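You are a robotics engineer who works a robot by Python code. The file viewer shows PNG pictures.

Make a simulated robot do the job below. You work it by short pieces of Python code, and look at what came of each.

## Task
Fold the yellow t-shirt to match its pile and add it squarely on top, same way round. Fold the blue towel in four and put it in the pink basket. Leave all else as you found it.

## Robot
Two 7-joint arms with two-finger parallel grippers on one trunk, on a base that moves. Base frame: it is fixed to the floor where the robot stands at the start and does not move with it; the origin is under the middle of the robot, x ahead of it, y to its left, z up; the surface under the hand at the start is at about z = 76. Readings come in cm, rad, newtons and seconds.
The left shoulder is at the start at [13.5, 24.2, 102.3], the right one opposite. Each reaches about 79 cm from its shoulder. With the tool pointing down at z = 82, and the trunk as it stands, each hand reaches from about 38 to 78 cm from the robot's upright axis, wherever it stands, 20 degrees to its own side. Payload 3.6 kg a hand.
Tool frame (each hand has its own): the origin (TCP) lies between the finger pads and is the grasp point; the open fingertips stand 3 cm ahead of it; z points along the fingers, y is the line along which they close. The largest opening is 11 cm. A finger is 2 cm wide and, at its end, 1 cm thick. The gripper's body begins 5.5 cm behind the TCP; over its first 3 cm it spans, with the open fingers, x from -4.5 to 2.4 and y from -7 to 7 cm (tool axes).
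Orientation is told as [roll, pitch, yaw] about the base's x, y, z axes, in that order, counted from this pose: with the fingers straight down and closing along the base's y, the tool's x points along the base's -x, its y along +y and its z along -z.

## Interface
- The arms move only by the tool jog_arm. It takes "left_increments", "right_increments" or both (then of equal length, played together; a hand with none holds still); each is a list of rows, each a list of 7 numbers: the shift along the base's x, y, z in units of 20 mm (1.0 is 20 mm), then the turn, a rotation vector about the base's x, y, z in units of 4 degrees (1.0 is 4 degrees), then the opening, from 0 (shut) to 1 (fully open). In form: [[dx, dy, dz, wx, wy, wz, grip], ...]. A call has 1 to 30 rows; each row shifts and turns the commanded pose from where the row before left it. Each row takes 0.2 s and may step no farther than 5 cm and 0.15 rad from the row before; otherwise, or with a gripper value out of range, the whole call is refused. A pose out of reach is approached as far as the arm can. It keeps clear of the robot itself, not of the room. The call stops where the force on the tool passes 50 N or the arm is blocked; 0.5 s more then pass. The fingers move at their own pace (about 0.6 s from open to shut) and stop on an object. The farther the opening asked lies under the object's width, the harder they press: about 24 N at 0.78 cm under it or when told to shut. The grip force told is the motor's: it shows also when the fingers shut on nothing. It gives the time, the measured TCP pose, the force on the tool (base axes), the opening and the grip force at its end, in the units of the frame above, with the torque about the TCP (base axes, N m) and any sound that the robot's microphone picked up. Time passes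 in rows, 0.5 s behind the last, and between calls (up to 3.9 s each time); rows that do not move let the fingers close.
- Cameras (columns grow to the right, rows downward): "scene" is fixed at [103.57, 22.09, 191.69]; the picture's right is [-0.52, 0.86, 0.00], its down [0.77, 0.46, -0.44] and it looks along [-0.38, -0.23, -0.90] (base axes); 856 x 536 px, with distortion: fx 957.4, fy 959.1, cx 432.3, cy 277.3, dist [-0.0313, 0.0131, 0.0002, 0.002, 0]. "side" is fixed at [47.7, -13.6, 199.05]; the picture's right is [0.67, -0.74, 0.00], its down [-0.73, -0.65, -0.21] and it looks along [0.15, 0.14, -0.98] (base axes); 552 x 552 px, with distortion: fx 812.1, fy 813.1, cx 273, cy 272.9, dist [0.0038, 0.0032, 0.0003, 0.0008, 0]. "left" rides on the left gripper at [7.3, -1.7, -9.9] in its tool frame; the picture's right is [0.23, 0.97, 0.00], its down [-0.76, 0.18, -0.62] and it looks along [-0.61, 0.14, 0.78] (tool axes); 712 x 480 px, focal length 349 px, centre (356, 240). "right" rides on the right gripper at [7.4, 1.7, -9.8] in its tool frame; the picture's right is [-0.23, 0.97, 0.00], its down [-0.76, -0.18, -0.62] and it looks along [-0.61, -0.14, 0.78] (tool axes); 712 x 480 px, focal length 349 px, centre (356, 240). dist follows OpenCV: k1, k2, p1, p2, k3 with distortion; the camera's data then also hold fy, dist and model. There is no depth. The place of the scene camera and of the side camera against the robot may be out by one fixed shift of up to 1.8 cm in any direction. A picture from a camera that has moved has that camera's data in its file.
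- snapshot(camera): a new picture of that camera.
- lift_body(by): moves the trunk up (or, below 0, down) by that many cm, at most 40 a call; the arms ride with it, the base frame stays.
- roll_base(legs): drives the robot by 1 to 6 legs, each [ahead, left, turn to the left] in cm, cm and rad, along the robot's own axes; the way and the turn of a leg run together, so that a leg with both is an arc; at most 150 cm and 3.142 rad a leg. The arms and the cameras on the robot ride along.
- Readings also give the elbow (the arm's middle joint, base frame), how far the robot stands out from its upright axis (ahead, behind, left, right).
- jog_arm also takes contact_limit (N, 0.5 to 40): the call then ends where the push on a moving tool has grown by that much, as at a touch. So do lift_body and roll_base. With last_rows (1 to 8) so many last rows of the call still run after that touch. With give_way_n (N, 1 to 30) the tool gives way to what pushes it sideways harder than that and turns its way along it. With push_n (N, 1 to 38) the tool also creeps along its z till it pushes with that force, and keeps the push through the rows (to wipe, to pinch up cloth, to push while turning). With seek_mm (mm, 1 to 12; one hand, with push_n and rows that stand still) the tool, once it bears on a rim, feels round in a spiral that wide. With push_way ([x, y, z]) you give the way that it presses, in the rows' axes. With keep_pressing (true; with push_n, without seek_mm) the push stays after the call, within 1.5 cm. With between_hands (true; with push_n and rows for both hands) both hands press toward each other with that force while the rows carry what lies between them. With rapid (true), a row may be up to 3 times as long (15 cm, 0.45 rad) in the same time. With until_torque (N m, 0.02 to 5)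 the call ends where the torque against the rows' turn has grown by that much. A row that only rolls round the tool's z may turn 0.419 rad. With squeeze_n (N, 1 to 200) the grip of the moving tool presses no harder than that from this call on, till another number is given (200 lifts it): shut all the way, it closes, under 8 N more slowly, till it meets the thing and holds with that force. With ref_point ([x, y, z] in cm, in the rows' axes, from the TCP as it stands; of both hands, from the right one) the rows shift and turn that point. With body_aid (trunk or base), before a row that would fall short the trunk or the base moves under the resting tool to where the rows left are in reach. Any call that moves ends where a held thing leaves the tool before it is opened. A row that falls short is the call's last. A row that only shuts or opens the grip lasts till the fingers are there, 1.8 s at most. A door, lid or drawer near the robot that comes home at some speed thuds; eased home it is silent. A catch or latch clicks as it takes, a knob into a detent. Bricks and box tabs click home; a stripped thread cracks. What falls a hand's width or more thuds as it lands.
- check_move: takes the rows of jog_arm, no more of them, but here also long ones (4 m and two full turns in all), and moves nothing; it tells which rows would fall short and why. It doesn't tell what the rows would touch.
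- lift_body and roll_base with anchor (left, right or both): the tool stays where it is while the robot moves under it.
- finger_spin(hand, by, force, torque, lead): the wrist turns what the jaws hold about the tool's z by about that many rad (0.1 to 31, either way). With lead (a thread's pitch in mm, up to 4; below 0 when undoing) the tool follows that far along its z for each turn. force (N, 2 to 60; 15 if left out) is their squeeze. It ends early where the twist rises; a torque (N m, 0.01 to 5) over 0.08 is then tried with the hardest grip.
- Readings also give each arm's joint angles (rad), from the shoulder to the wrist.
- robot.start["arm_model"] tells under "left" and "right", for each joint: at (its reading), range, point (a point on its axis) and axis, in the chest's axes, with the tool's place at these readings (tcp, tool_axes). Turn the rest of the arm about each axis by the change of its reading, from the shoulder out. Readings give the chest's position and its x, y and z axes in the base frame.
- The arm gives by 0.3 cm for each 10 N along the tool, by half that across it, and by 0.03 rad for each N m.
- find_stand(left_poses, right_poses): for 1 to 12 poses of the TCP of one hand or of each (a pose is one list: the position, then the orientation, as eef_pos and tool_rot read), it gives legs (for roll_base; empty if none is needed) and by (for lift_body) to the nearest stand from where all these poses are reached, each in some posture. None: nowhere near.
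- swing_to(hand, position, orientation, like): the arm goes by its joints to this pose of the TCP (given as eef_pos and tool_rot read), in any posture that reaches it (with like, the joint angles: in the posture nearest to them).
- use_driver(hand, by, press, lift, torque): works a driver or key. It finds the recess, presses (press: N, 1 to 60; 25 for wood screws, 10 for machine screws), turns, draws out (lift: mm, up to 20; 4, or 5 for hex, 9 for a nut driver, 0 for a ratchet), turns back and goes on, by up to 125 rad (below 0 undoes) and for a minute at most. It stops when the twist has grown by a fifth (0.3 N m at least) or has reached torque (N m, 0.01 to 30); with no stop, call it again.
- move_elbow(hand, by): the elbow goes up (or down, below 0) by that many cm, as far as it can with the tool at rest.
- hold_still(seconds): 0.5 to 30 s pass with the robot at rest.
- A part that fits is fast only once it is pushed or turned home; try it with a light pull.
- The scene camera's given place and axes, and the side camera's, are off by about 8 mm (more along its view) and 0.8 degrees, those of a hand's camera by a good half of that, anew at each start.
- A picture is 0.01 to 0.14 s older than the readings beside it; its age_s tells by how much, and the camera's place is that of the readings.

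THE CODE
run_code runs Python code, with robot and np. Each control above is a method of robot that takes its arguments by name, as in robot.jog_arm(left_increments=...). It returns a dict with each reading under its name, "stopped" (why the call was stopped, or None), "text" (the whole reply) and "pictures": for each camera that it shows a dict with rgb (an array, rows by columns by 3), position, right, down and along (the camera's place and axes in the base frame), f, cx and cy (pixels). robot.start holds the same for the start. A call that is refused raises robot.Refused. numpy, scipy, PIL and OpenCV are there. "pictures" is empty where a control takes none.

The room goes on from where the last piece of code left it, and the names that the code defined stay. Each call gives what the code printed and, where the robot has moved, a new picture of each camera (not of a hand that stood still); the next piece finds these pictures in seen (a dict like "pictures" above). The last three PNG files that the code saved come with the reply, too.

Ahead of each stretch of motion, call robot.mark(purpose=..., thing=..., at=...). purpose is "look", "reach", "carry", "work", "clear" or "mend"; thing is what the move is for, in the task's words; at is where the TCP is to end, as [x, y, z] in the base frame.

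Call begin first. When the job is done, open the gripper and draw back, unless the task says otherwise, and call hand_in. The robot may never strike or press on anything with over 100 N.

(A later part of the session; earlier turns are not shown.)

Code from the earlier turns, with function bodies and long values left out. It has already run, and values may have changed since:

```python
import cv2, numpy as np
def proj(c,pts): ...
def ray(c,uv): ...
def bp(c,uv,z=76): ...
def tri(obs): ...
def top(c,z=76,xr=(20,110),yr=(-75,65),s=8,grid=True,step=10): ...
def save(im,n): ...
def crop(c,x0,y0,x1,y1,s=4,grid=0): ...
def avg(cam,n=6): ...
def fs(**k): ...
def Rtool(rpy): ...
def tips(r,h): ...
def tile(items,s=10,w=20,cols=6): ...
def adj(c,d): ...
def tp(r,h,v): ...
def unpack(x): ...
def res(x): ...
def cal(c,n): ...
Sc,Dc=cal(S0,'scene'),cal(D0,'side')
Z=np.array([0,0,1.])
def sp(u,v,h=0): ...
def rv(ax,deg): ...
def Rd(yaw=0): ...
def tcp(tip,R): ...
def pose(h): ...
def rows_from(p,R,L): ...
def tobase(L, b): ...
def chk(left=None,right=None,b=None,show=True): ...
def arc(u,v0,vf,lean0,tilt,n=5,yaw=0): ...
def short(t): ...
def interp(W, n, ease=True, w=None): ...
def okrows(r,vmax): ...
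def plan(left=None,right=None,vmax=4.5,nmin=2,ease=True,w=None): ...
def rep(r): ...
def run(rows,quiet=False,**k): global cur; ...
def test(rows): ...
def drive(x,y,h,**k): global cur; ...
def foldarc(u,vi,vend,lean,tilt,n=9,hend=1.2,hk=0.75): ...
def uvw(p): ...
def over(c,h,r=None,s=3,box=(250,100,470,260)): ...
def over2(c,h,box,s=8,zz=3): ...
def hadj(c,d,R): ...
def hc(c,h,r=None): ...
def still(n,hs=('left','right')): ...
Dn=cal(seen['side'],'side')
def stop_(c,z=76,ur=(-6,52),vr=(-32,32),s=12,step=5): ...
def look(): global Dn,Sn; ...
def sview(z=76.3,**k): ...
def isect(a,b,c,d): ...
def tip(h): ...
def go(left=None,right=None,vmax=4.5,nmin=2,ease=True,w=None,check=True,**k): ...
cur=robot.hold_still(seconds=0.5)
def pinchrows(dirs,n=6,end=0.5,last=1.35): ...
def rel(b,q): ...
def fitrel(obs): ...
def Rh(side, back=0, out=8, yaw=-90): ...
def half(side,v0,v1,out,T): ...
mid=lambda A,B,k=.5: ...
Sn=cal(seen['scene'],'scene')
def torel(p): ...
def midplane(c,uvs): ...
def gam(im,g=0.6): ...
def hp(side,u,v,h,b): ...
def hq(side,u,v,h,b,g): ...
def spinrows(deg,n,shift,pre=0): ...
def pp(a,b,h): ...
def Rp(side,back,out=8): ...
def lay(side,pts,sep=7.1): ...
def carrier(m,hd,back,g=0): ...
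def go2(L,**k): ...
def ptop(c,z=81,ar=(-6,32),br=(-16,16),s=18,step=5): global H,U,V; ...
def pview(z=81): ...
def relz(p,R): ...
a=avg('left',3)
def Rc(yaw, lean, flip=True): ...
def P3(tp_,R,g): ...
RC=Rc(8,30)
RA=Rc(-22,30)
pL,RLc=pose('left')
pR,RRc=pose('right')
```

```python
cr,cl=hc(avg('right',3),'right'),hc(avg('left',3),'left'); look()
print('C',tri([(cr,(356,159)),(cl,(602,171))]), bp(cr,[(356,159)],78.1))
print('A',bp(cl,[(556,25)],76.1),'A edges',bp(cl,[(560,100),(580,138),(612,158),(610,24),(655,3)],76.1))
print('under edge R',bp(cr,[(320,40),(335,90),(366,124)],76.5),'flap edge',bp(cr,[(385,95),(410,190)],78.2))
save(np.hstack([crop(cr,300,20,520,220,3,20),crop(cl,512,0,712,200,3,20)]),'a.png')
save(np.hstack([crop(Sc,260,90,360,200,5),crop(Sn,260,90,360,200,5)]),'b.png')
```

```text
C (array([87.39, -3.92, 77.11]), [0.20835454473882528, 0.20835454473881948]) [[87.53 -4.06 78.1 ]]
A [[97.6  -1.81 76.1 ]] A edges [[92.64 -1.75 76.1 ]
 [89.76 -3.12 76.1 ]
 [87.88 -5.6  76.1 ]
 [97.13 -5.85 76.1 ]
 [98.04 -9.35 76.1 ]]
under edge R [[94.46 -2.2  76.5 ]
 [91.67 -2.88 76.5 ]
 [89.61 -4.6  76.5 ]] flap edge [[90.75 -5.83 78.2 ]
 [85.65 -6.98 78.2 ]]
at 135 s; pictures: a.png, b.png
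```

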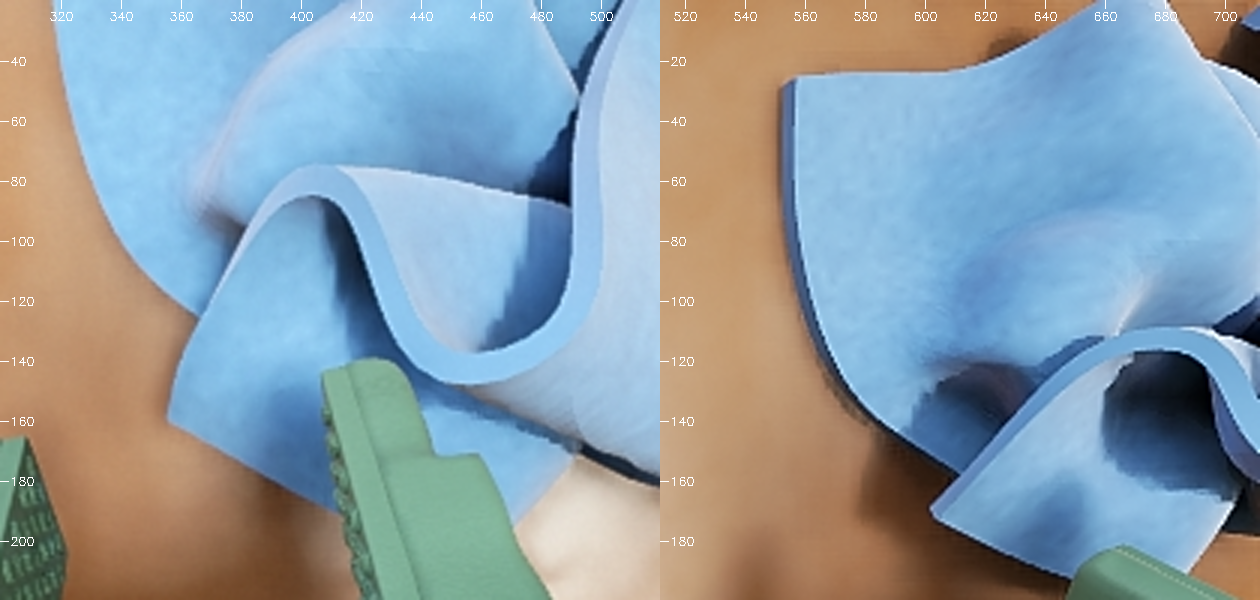

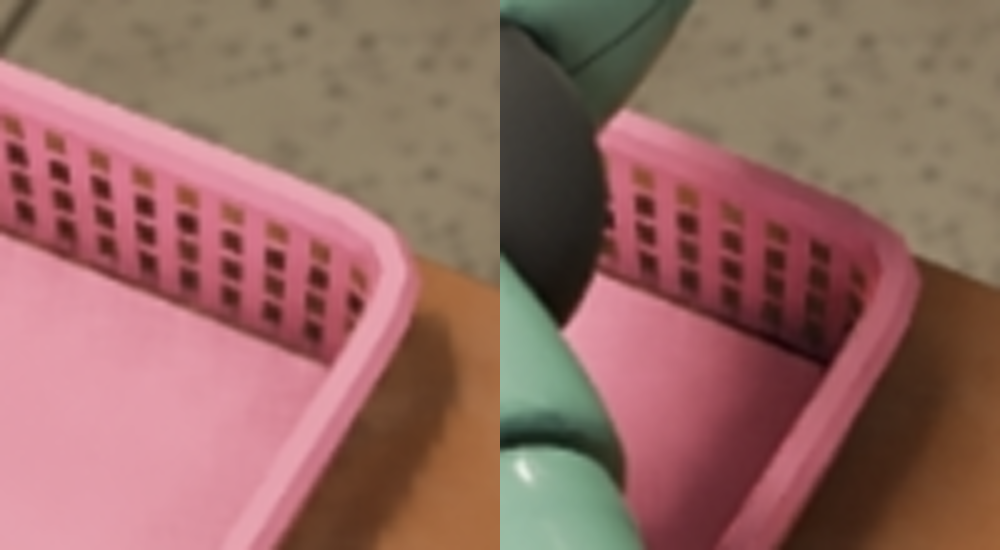

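```python
fw=rv(Z,8)@[1,0,0]; sd=rv(Z,8)@[0,1,0]
RC2=rv(fw,-7)@RC
tC=np.array([87.9,-4.75,78.0])
robot.mark(purpose='reach',thing='blue towel',at=list(map(float,tcp(tC-0.9*Z,RC2))))
go(right=[P3(tC+np.array([-1.3,0,3]),RC2,3.8),P3(tC,RC2,3.8)],nmin=5,quiet=True)
r=run(still(6,('right',)),push_n=6,push_way=[0,0,-1]); print(r['right_torque'])
```

```text
5 every row is in reach
t 138.2 stopped None base [15.1, -11.33, -0.005] chest [26.73, -11.33, 102.94]
left tcp [88.58, 15.59, 88.59] tip [89.97 15.03 85.99] rot [0.002, 0.522, 2.763] F [-0.4, 0.0, -0.2] open 3.85 0.0 q [1.632, 0.67, -0.998, 1.288, 1.67, -1.639, -2.525]
right tcp [86.3, -4.64, 79.73] tip [87.85 -4.75 77.16] rot [0.143, 0.527, -2.932] F [0.1, 0.4, 3.4] open 3.84 0.0 q [1.812, -0.211, -1.674, 0.778, -2.484, 1.431, 0.531]
[-0.06, -0.15, 0.04]
at 138 s; pictures: scene, right, side
```

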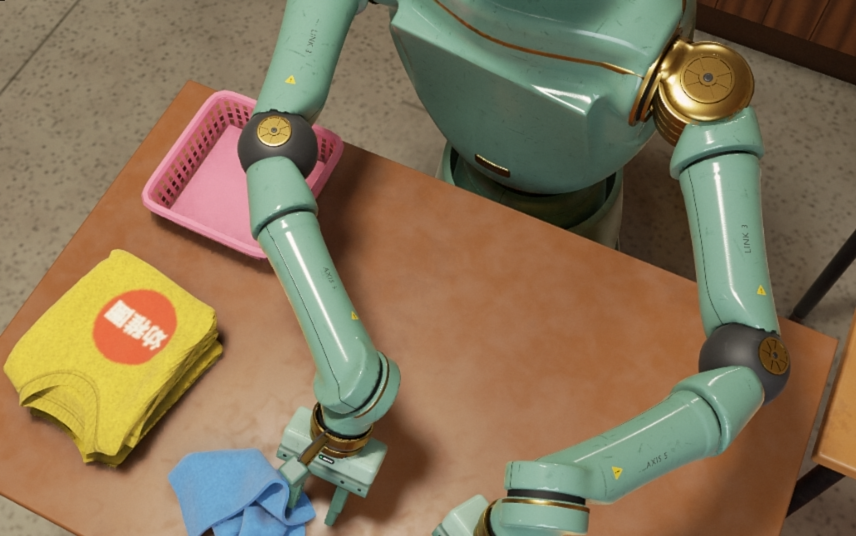

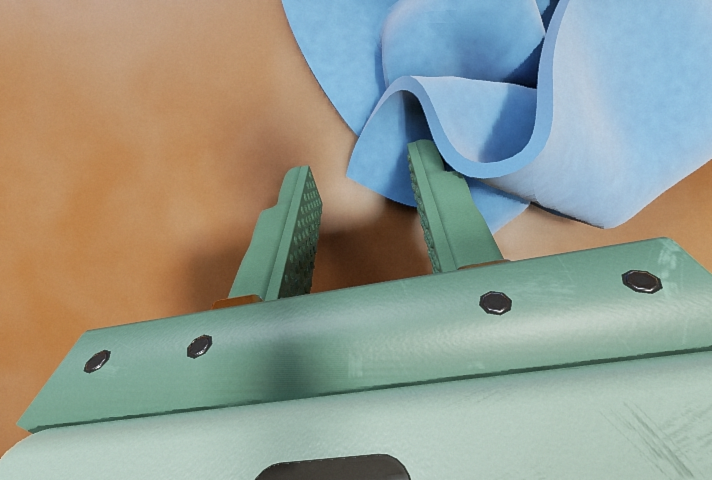

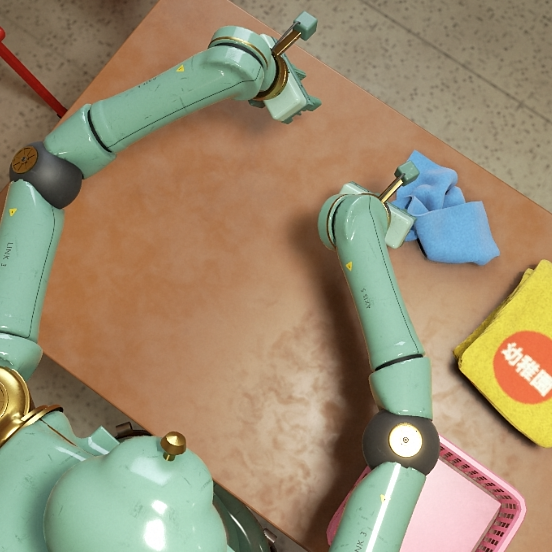

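```python
r=run(pinchrows({'right':-sd*1.05},last=1.6,end=0.6),push_n=5,push_way=[0,0,-1],squeeze_n=22)
a,b_=avg('left',3),avg('right',3)
save(np.hstack([crop(b_,270,40,490,240,3,20),crop(a,512,0,712,200,3,20)]),'a.png')
```

```text
t 139.9 stopped None base [15.1, -11.32, -0.005] chest [26.7, -11.32, 102.93]
left tcp [88.55, 15.61, 88.6] tip [89.94 15.05 86.  ] rot [0.002, 0.522, 2.763] F [-0.4, 0.1, -0.1] open 3.85 0.1 q [1.632, 0.67, -0.998, 1.288, 1.67, -1.639, -2.525]
right tcp [86.5, -6.24, 79.64] tip [88.05 -6.35 77.07] rot [0.145, 0.527, -2.927] F [-0.7, 1.2, 6.2] open 0.0 19.0 q [1.815, -0.154, -1.677, 0.846, -2.487, 1.431, 0.539]
at 140 s; pictures: scene, right, side, a.png
```

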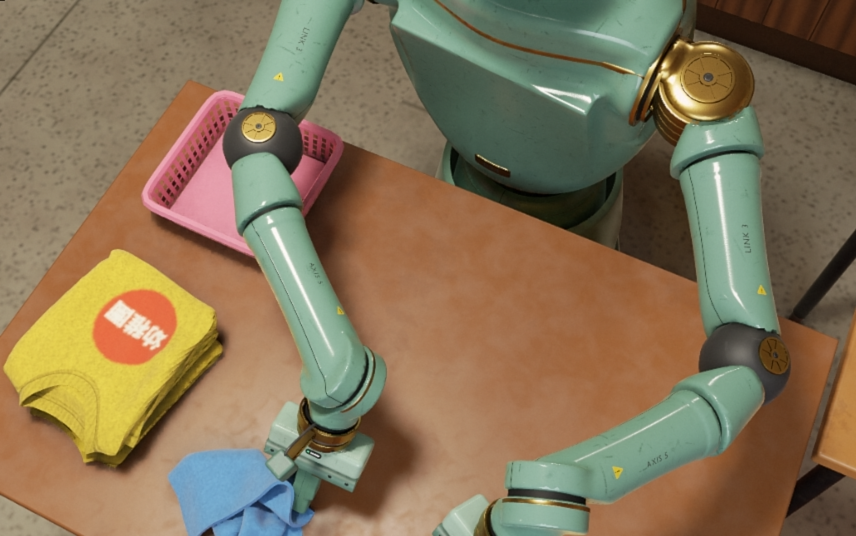

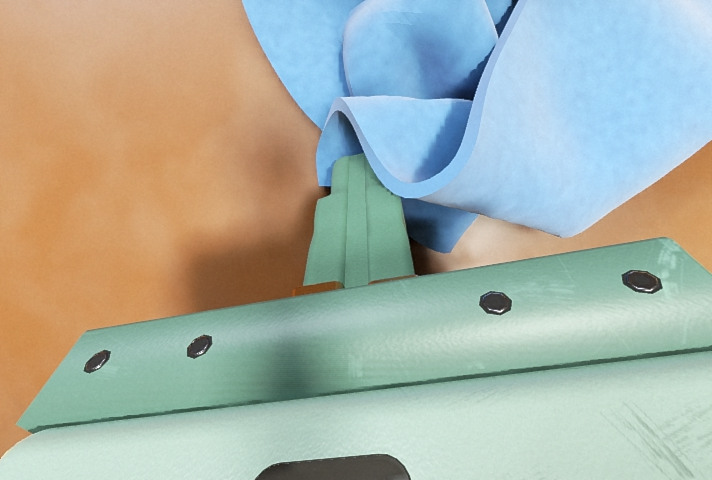

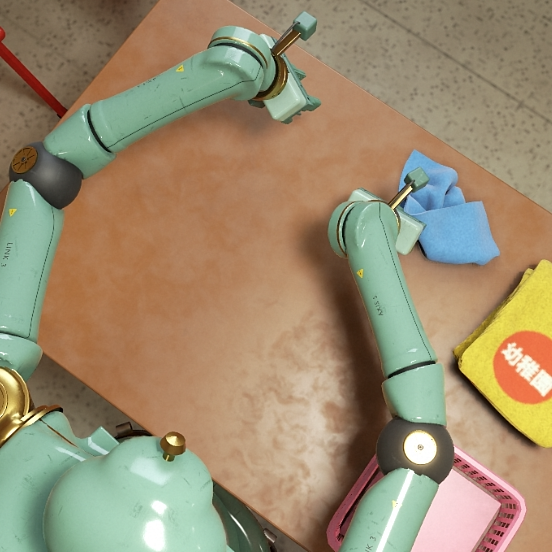

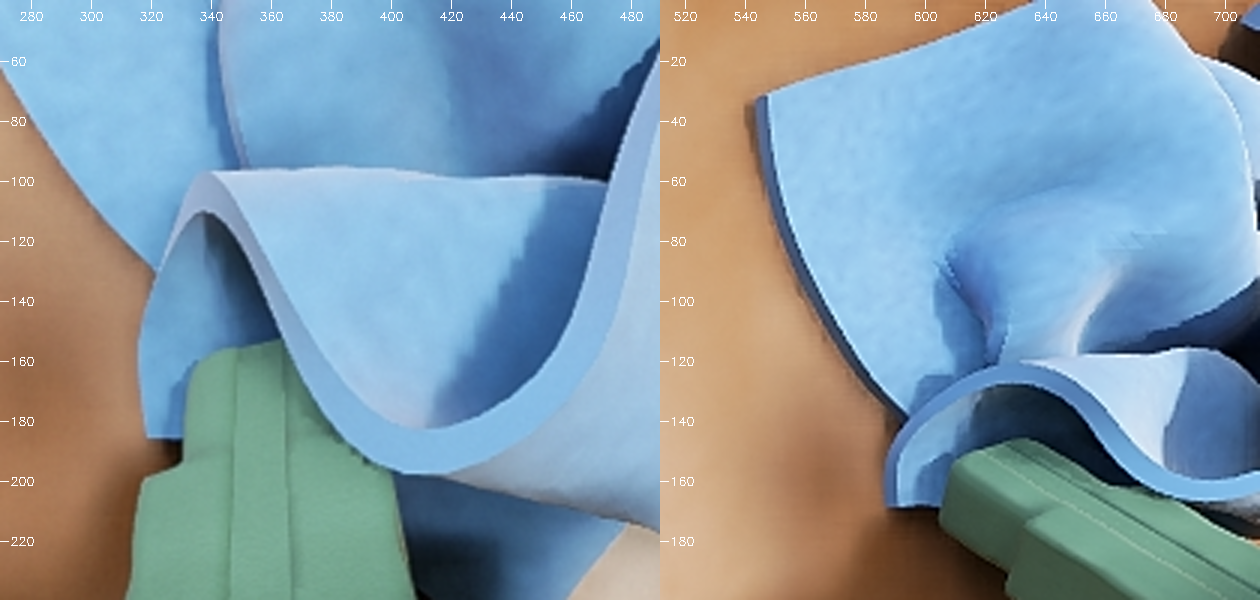

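```python
def Rv(yaw,lean,side):
    # closing in the upright plane of the heading; camera on the hand's outer side
    return rv(Z,yaw)@rv([0,1,0],-lean)@Rd(90 if side=='right' else -90)
RS=Rv(-10,48,'right'); print(RS)
pR,RRc=pose('right'); t0=tip('right')
robot.mark(purpose='mend',thing='blue towel',at=list(map(float,tcp([82,-4,80],RS))))
go(right=[P3(t0+np.array([-1.2,0.5,2.2]),RRc,0),P3(t0+np.array([-4.5,2,5]),mid(RRc,RS,0.4),2),P3([81.5,-4.0,80.5],RS,3.0)],w=np.array([1,2.2,3]),squeeze_n=200)
look(); a,b_=avg('left',3),avg('right',3)
save(np.hstack([crop(b_,300,20,600,260,3,20)[:600],crop(a,512,0,712,200,3,20)]),'a.png')
```

```text
[[-0.17 -0.66  0.73]
 [-0.98  0.12 -0.13]
 [-0.   -0.74 -0.67]]
25 every row is in reach
t 145.4 stopped None base [15.1, -11.33, -0.005] chest [26.77, -11.32, 102.91]
left tcp [88.61, 15.58, 88.58] tip [90.   15.02 85.98] rot [0.002, 0.522, 2.763] F [-0.2, -0.1, -0.1] open 3.85 0.2 q [1.632, 0.672, -0.998, 1.288, 1.672, -1.639, -2.525]
right tcp [79.31, -3.74, 82.31] tip [81.51 -4.11 80.3 ] rot [-0.838, -0.007, 1.4] F [-0.5, -0.8, -0.4] open 2.9 0.1 q [1.962, -0.145, -1.89, 1.337, -2.791, 1.676, 2.897]
at 145 s; pictures: scene, right, side, a.png
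```

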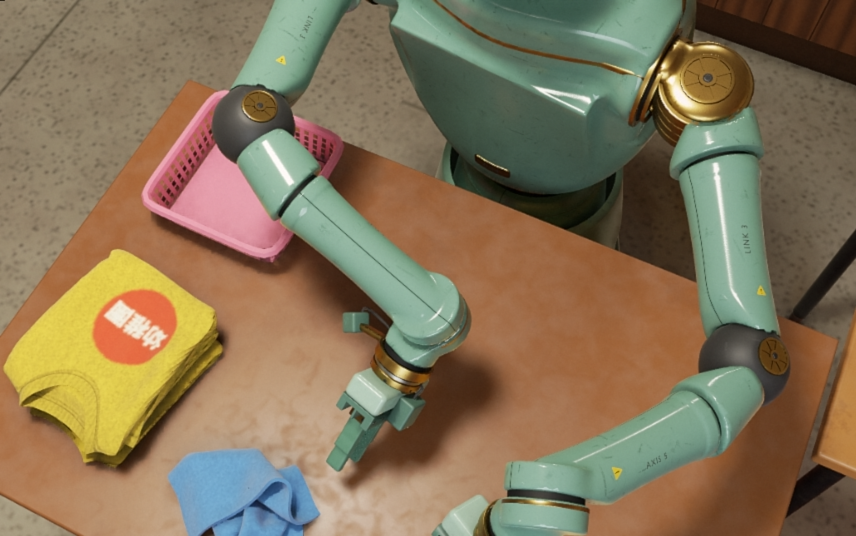

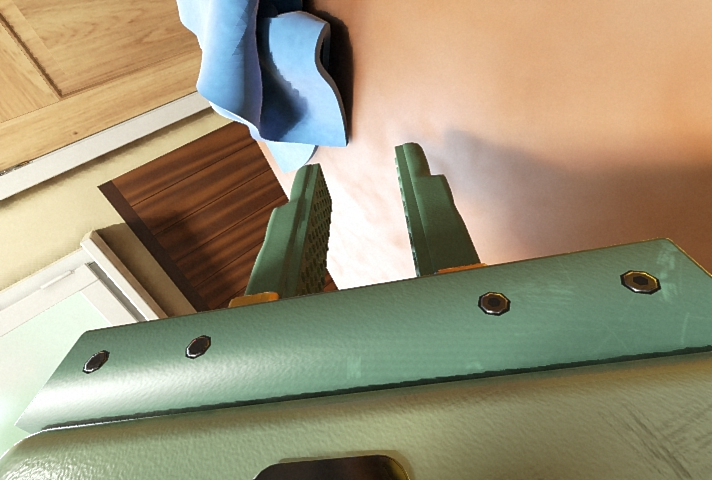

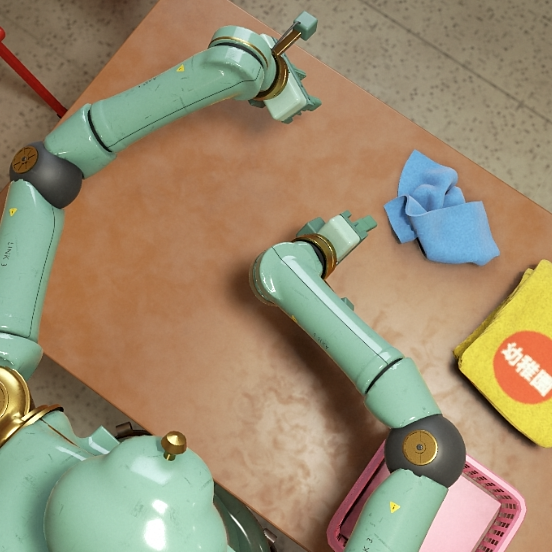

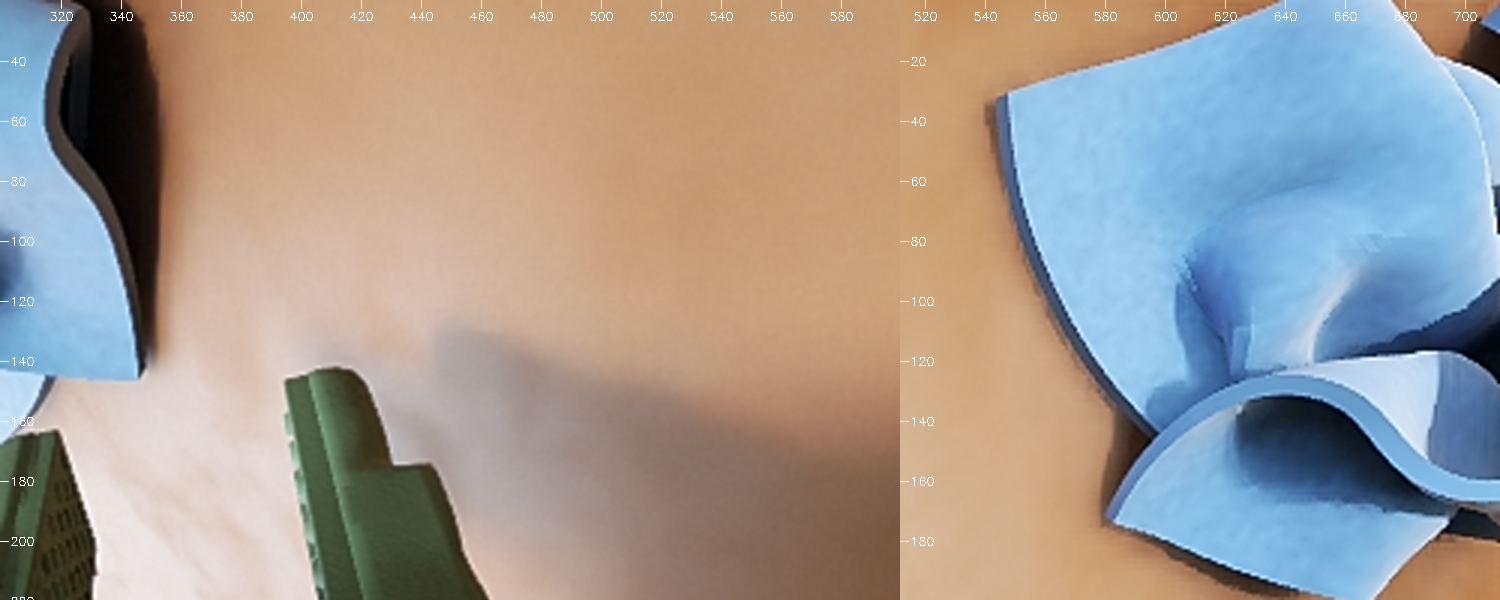

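```python
cr,cl=hc(b_,'right'),hc(a,'left')
save(np.hstack([gam(crop(cr,250,0,370,180,5,20),0.45),gam(crop(Dn,370,170,450,260,10,20),0.8)]),'a.png')
C_=tri([(cr,(346,145)),(cl,(583,174))]); print(C_, tri([(Sn,(319,513)),(Dn,(384,203))]))
F_=tri([(Sn,(295,463)),(Dn,(400,243))]); print(F_)
def onplane(c,uvs,p,q):
    n=np.cross(q-p,Z); o,v=ray(c,uvs); t=((p-o)@n)/(v@n); return o+v*t[:,None]
Cc=tri([(Sn,(319,513)),(Dn,(384,203))])[0]
print(onplane(cr,[(346,145),(341,115),(334,92),(323,76),(315,60),(315,40),(322,24)],Cc+[.3,0,0],F_[0]+[.3,0,0]))
print('under edge',bp(cl,[(548,31),(553,70),(570,108),(597,144)],76.3))
```

```text
(array([87.3 , -3.38, 76.45]), [0.4129742304502893, 0.4129742304502724]) (array([87.3 , -3.81, 77.03]), [0.07400752492495705, 0.07400752492495448])
(array([83.86, -9.7 , 77.29]), [0.02869687601902305, 0.028696876019016427])
[[87.72 -3.61 76.53]
 [86.6  -5.51 76.87]
 [85.84 -6.82 77.29]
 [85.3  -7.74 77.93]
 [84.85 -8.51 78.32]
 [84.44 -9.21 78.23]
 [84.19 -9.65 77.8 ]]
under edge [[97.18 -1.07 76.3 ]
 [94.64 -1.24 76.3 ]
 [91.91 -2.34 76.3 ]
 [89.06 -4.29 76.3 ]]
at 145 s; pictures: a.png
```

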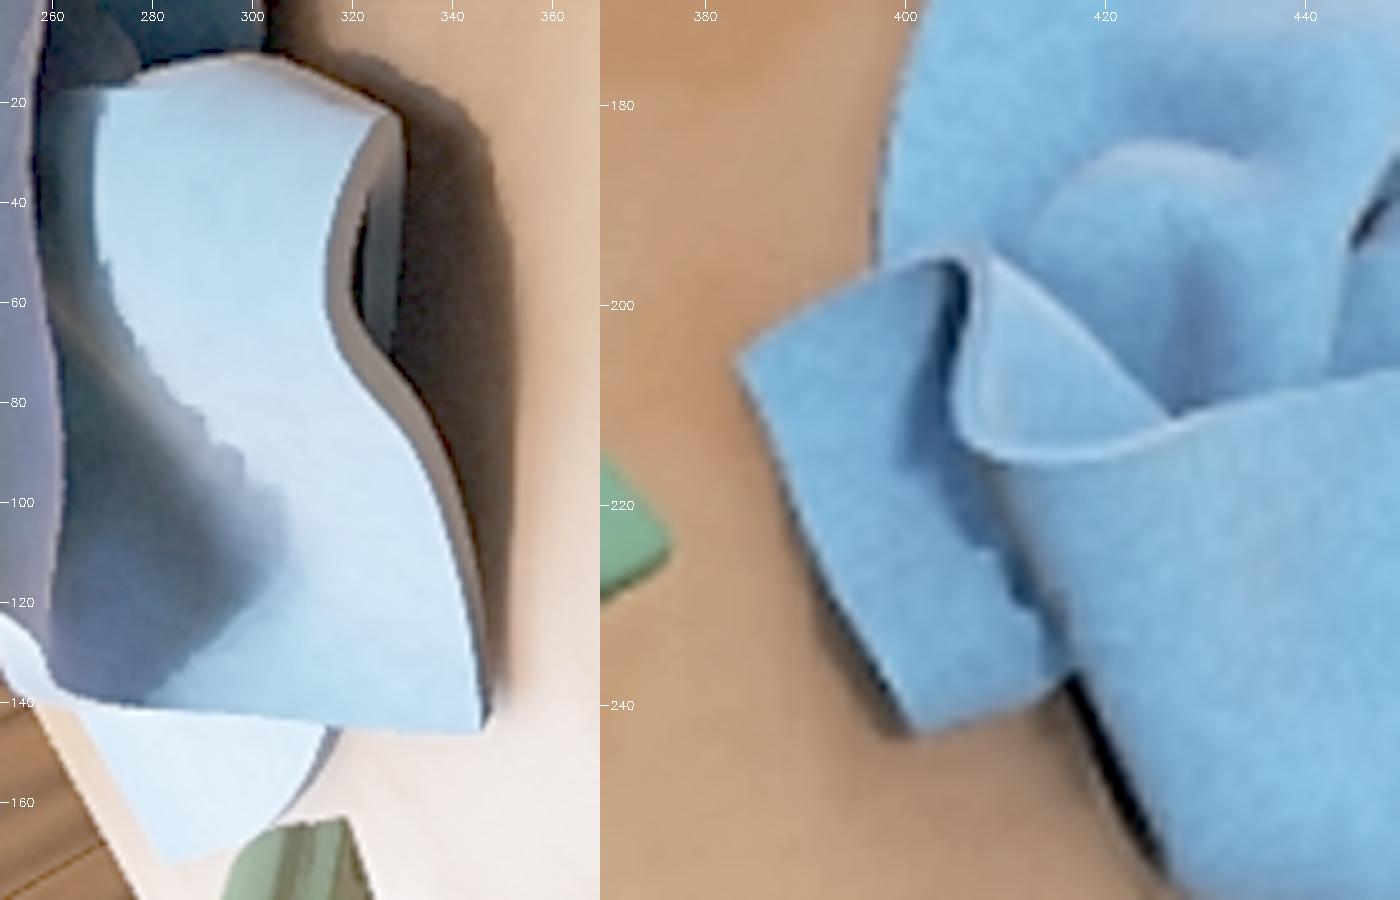

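```python
RA=Rc(-25,29); fwA=rv(Z,-25)@[1,0,0]; sdA=rv(Z,-25)@[0,1,0]
tA=np.array([96.05,-2.15,0])-2.15*sdA+0.85*fwA; tA[2]=79.5; print(tA)
pL,RLc=pose('left'); pR,RRc=pose('right'); RW=Rv(15,40,'right')
robot.mark(purpose='reach',thing='blue towel',at=list(map(float,tcp(tA-3*Z,RA))))
go(left=[P3([92,9,85.5],RLc,4.3),P3(tA+np.array([-.8,1.2,3]),RA,4.3),P3(tA,RA,4.3)],right=[P3([75,-11,84.5],mid(RRc,RW),3.5),P3([68,-19,87],RW,4.5),P3([67.5,-19.5,87],RW,4.5)],w=np.array([2,2.6,1]))
cl=hc(avg('left',3),'left'); save(over(cl,'left',s=4,box=(230,40,490,260)),'a.png')
```

```text
[95.91 -4.46 79.5 ]
12 every row is in reach
t 148.3 stopped None base [15.1, -11.33, -0.005] chest [26.75, -11.33, 102.93]
left tcp [94.56, -3.84, 82.14] tip [95.88 -4.45 79.52] rot [-0.005, 0.506, 2.702] F [-0.3, -0.1, 0.1] open 4.15 0.0 q [1.696, 0.049, -1.082, 0.621, 1.414, -1.377, -2.683]
right tcp [65.66, -19.99, 89.32] tip [ 67.54 -19.5   87.03] rot [-0.703, 0.002, 1.829] F [-0.5, 0.0, -0.2] open 4.51 0.1 q [2.204, 0.618, -1.815, 2.365, -2.628, 1.574, 2.719]
at 148 s; pictures: scene, right, left, side, a.png
```

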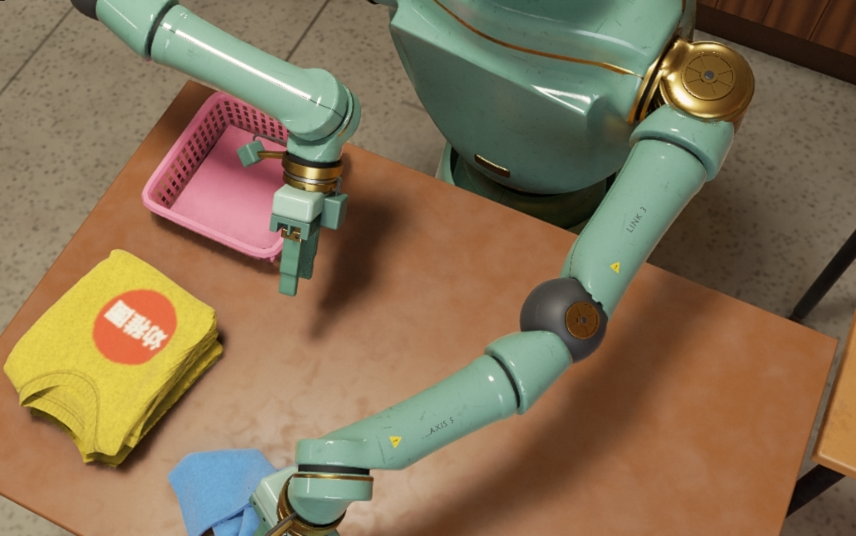

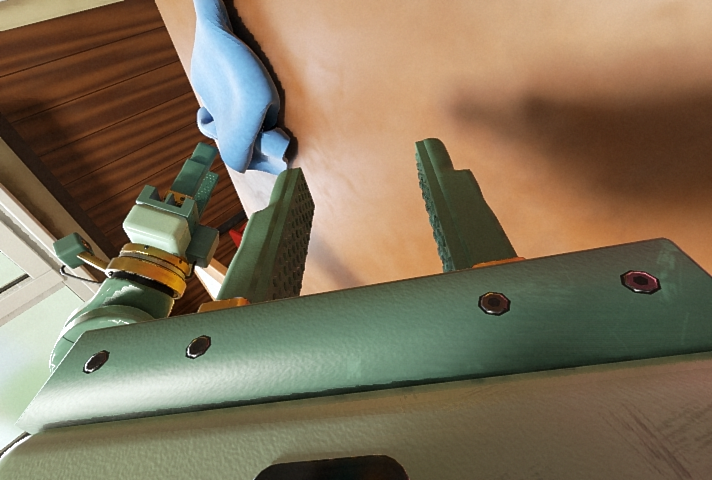

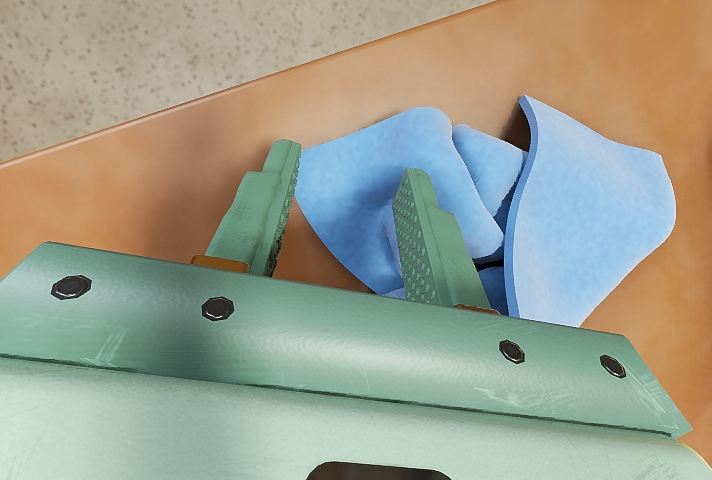

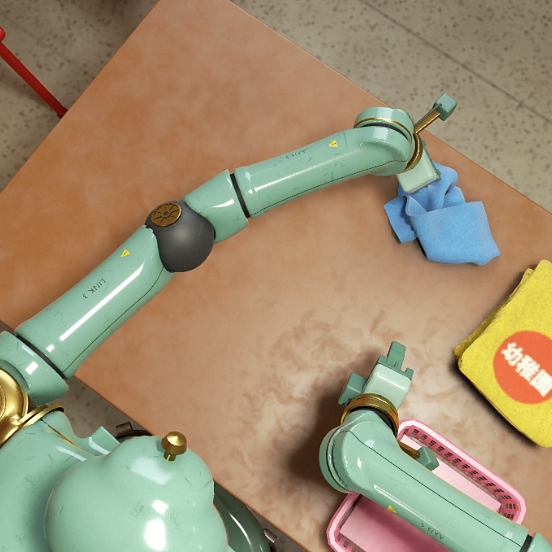

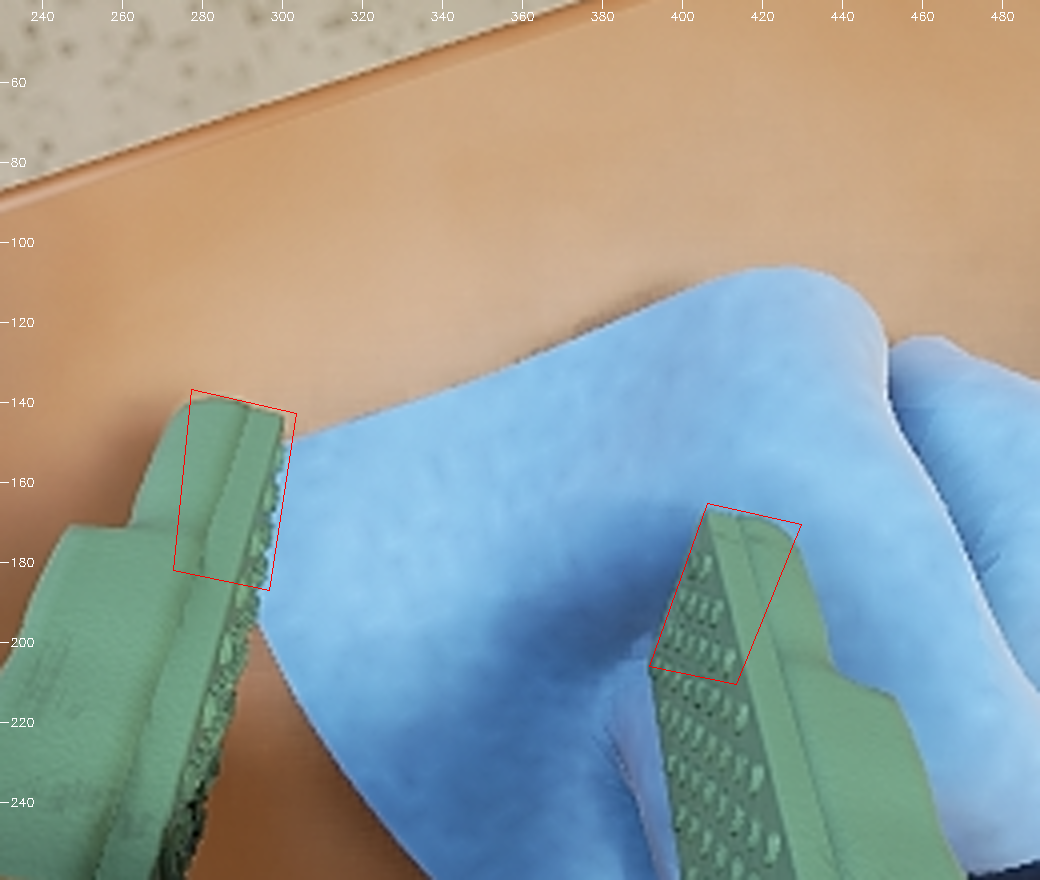

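```python
e=bp(cl,[(300,149),(335,141),(293,194),(312,228),(336,258),(392,203)],76.3); print(e, isect(e[0],e[1],e[2],e[3]))
for sg in(-1,1): print('contact edge',[tp(cur,'left',[-1,sg*(2.08+b),3]) for b in(0,0.7)])
```

```text
[[97.66 -2.64 76.3 ]
 [97.65 -4.39 76.3 ]
 [95.64 -1.74 76.3 ]
 [93.75 -2.21 76.3 ]
 [91.92 -3.02 76.3 ]
 [94.01 -6.5  76.3 ]] [97.67 -1.22]
contact edge [array([95.97, -2.19, 79.04]), array([96.27, -1.55, 79.04])]
contact edge [array([94.21, -5.96, 79.02]), array([93.91, -6.59, 79.02])]
at 148 s; pictures: none, as the robot has not moved
```

```python
t1=tip('left')+np.array([0.25,-0.5,0]); t1[2]=77.4
go(left=[P3(t1,RA,4.2)],nmin=3,quiet=True)
r=run(still(6,('left',)),push_n=7,push_way=[0,0,-1])
if r['left_force'][2]>4:
    r=run(pinchrows({'left':-sdA*0.7},n=7,last=1.7,end=0.7),push_n=7,push_way=[0,0,-1],squeeze_n=22)
a=avg('left',3); save(crop(a,250,80,470,260,4,20),'a.png')
```

```text
3 every row is in reach
t 150.8 stopped None base [15.1, -11.33, -0.005] chest [26.67, -11.37, 102.96]
left tcp [94.84, -4.4, 78.75] tip [96.15 -5.02 76.12] rot [0.005, 0.503, 2.707] F [-1.6, 0.0, 5.7] open 4.15 0.1 q [1.676, -0.03, -1.073, 0.447, 1.386, -1.262, -2.806]
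right tcp [65.6, -20.02, 89.39] tip [ 67.48 -19.53  87.1 ] rot [-0.703, 0.002, 1.829] F [-0.5, -0.2, 0.0] open 4.51 0.0 q [2.204, 0.618, -1.817, 2.365, -2.628, 1.573, 2.721]
t 152.8 stopped None base [15.1, -11.33, -0.005] chest [26.71, -11.36, 102.95]
left tcp [94.37, -5.39, 78.74] tip [95.71 -6.02 76.13] rot [0.002, 0.515, 2.705] F [0.8, 1.7, 7.6] open 0.4 24.0 q [1.653, -0.007, -1.087, 0.543, 1.363, -1.274, -2.731]
right tcp [65.63, -20.0, 89.37] tip [ 67.51 -19.51  87.08] rot [-0.703, 0.002, 1.829] F [-0.6, 0.0, -0.1] open 4.51 0.0 q [2.204, 0.618, -1.817, 2.365, -2.628, 1.574, 2.719]
at 153 s; pictures: scene, left, side, a.png
```

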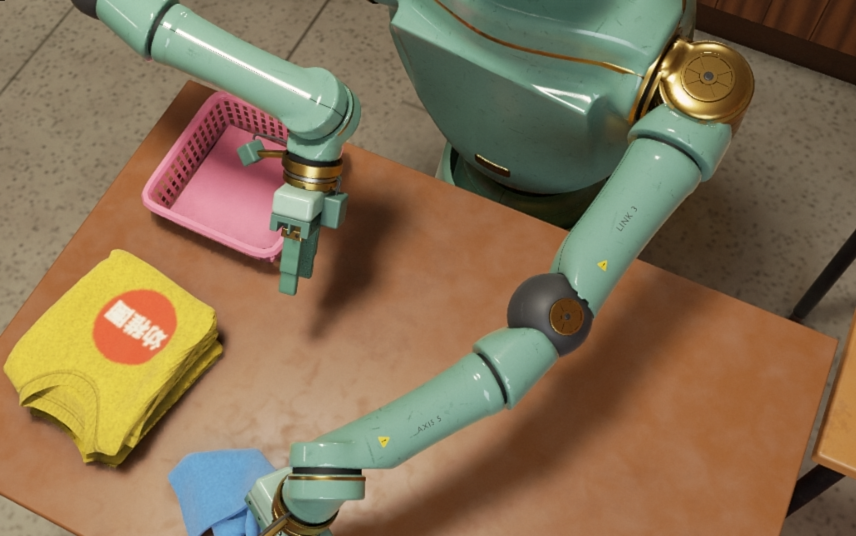

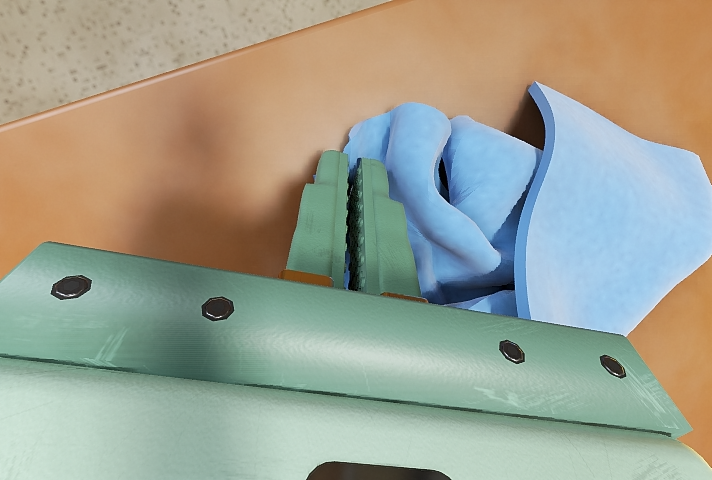

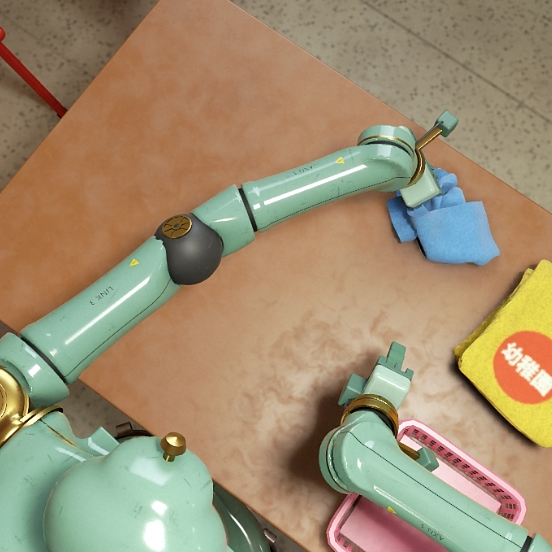

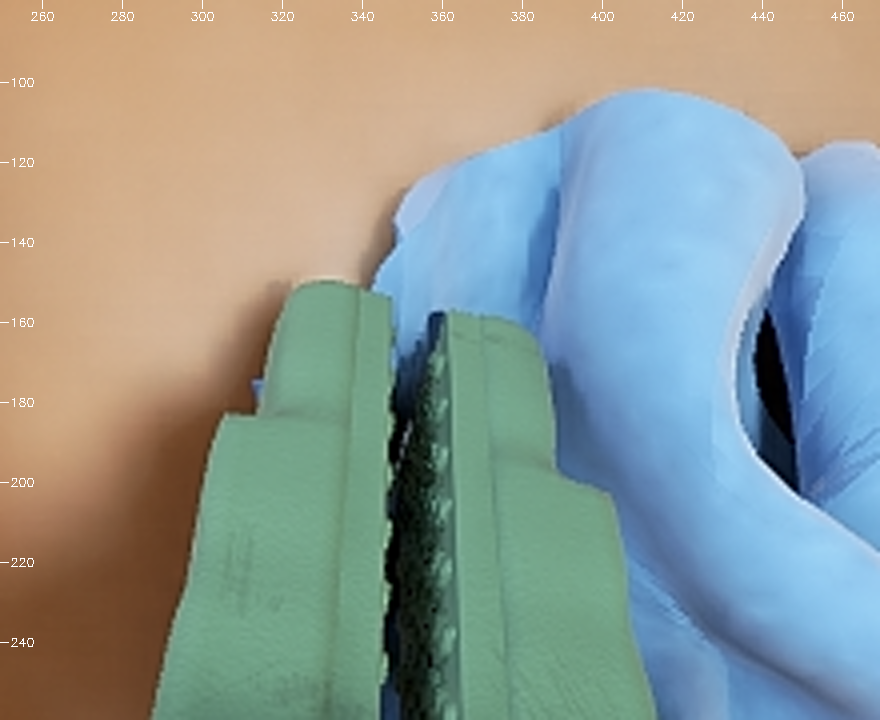

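```python
pL,RLc=pose('left'); t0=tip('left')
RH=rv([0,1,0],-25)@Rd(-125)
robot.mark(purpose='work',thing='blue towel',at=list(map(float,tcp([72,2,113],RH))))
go(left=[P3(t0+np.array([-1.5,0.5,6]),RLc,0),P3([86,-3,99],mid(RLc,RH,0.45),0),P3([72,2,113],RH,0)],vmax=3.2)
cur=robot.hold_still(seconds=1.0); print(cur['left_force'],cur['left_opening'])
```

```text
22 every row is in reach
t 157.8 stopped None base [15.1, -11.33, -0.005] chest [26.75, -11.35, 102.93]
left tcp [70.69, 1.86, 115.32] tip [ 71.95   1.84 112.6 ] rot [0.365, 0.238, -2.14] F [-0.1, 0.0, -0.2] open 0.36 23.2 q [2.52, 0.51, -1.417, 1.562, 2.567, -2.278, -0.264]
right tcp [65.68, -19.99, 89.33] tip [ 67.56 -19.5   87.04] rot [-0.703, 0.002, 1.829] F [-0.8, 0.1, -0.2] open 4.51 0.1 q [2.204, 0.618, -1.817, 2.365, -2.628, 1.573, 2.721]
[-0.2, 0.0, -0.2] 0.36
at 159 s; pictures: scene, left, side
```

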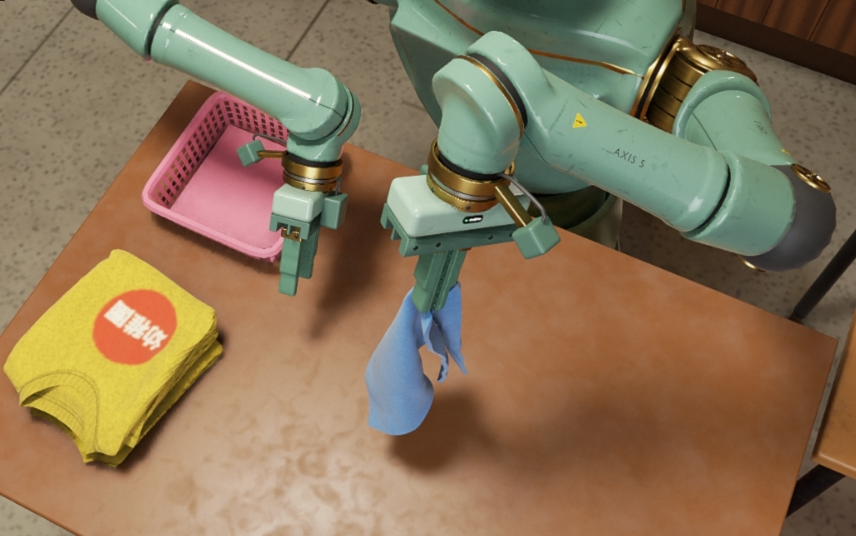

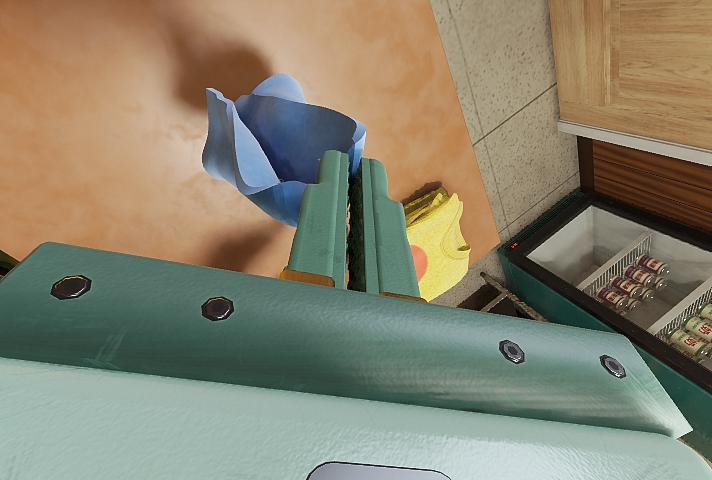

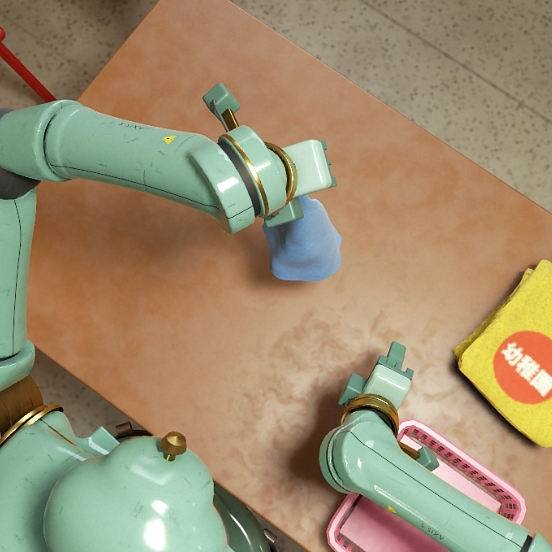

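```python
look(); cl=hc(avg('left',4),'left'); cr=hc(avg('right',4),'right')
save(np.hstack([gam(crop(Sn,350,270,490,450,5,20),.75),gam(crop(cl,190,60,370,240,5,20),.75)]),'a.png')
save(cr['rgb'],'b.png'); save(crop(Dn,240,180,360,300,6,20),'c.png')
```

```text
at 162 s; pictures: a.png, b.png, c.png
```

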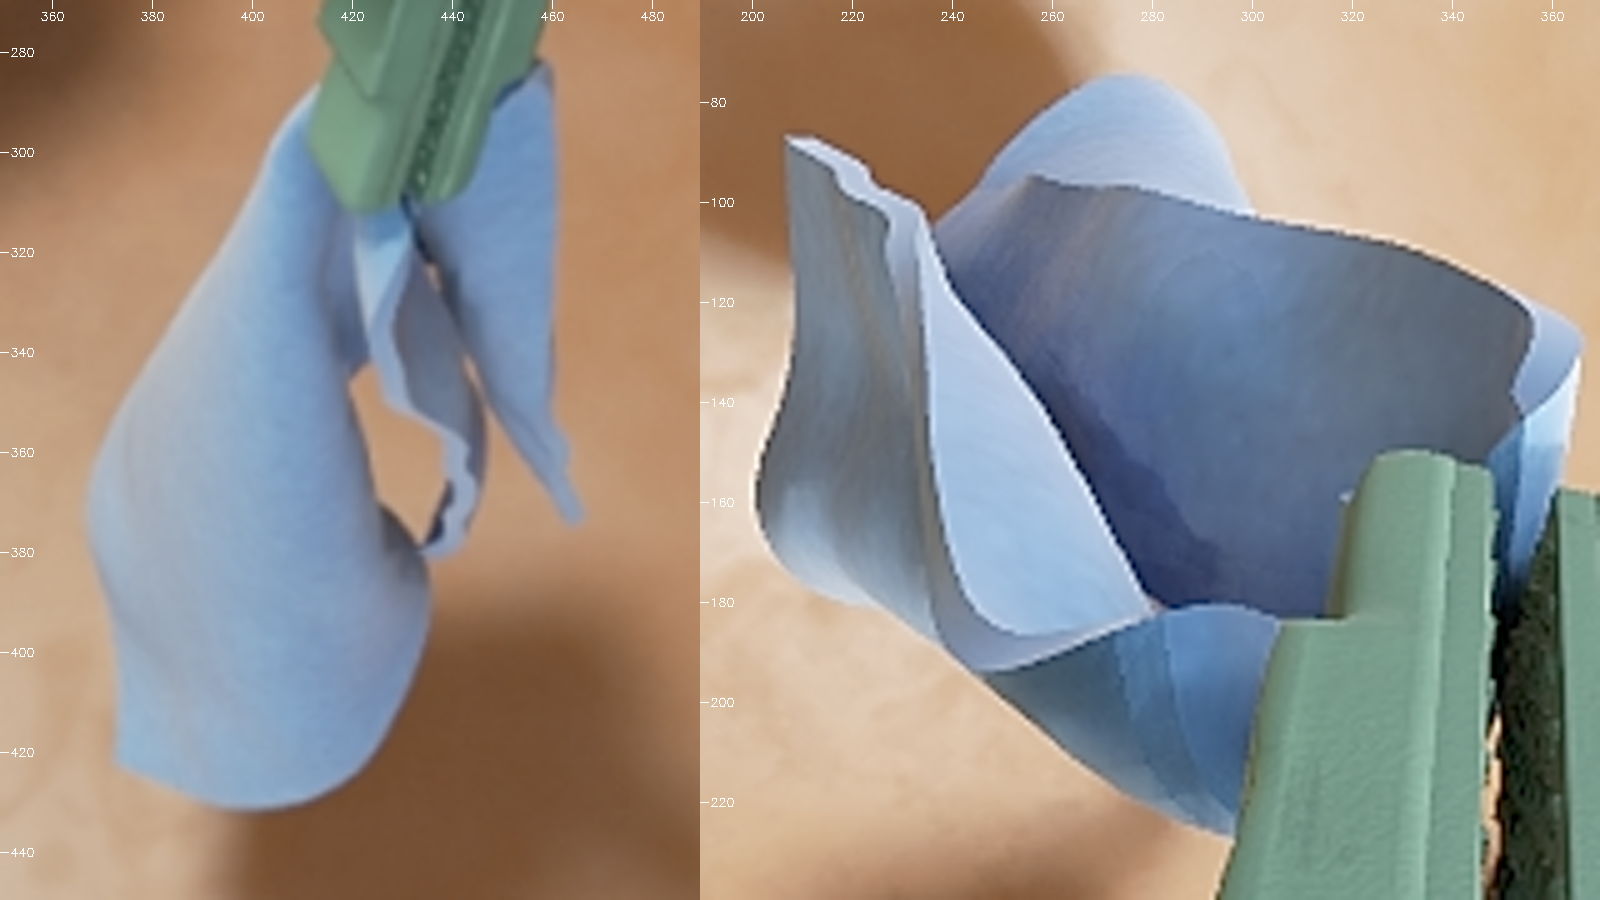

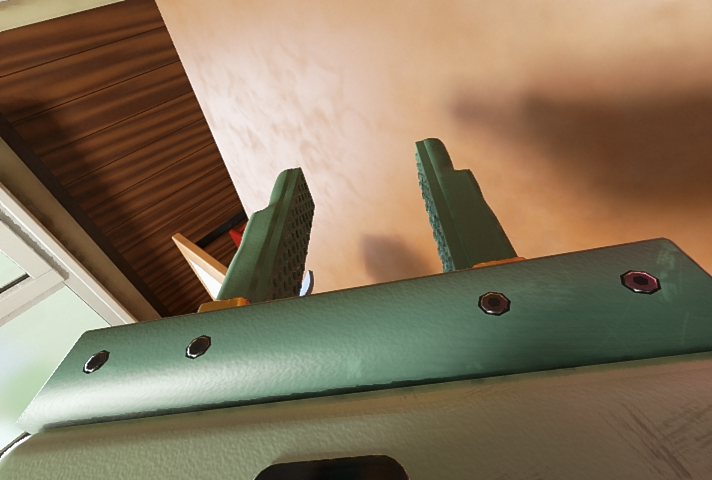

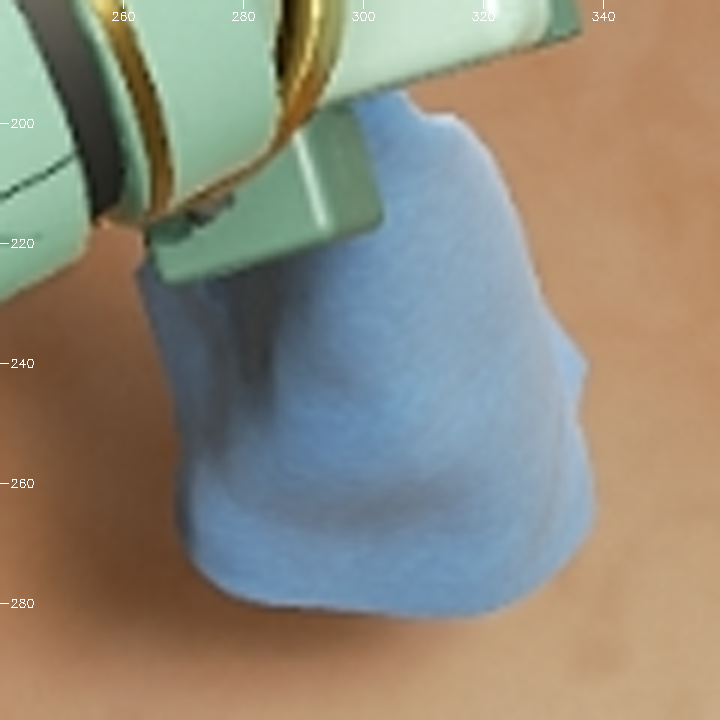

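```python
tl=tip('left'); print(tl)
for n,o in[('c1',[(Sn,(465.5,374)),(cl,(207.5,88))]),('c2',[(Sn,(434,380)),(cl,(256,95))]),('bottom',[(Sn,(373,423)),(Dn,(337,241))]),('loop',[(Sn,(400,431)),(cl,(275,74))])]:
    p,e=tri(o); print(n,p,e,np.linalg.norm(p-tl))
def epi(c1,uv,c2,im,box,s,zs=np.arange(84,114,2.)):
    pts=np.array([bp(c1,[uv],z)[0] for z in zs]); q=(proj(c2,pts)-box+.5)*s
    cv2.polylines(im,[np.int32(q)],False,(255,0,0),1)
    for z,a in zip(zs[::2],q[::2]): cv2.putText(im,'%d'%z,tuple(np.int32(a)),0,0.4,(255,255,0),1)
im=gam(crop(Sn,350,270,490,450,6,20),.75)
for uv in[(207.5,88),(232,102),(236,186),(200,165),(256,95),(330,109),(356,122)]: epi(cl,uv,Sn,im,np.array([350,270]),6)
save(im,'a.png')
```

```text
[ 71.95   1.93 112.61]
c1 [68.76  5.06 93.06] [0.1193138735585682, 0.11931387355856184] 20.04867831439337
c2 [71.72  3.03 94.86] [0.3235590852112716, 0.3235590852112681] 17.78078458064905
bottom [76.19 -2.88 83.31] [0.034602826854800824, 0.03460282685480385] 29.98752793138411
loop [75.58  1.49 84.26] [0.9920671108286231, 0.9920671108286203] 28.584264403039167
at 162 s; pictures: a.png
```

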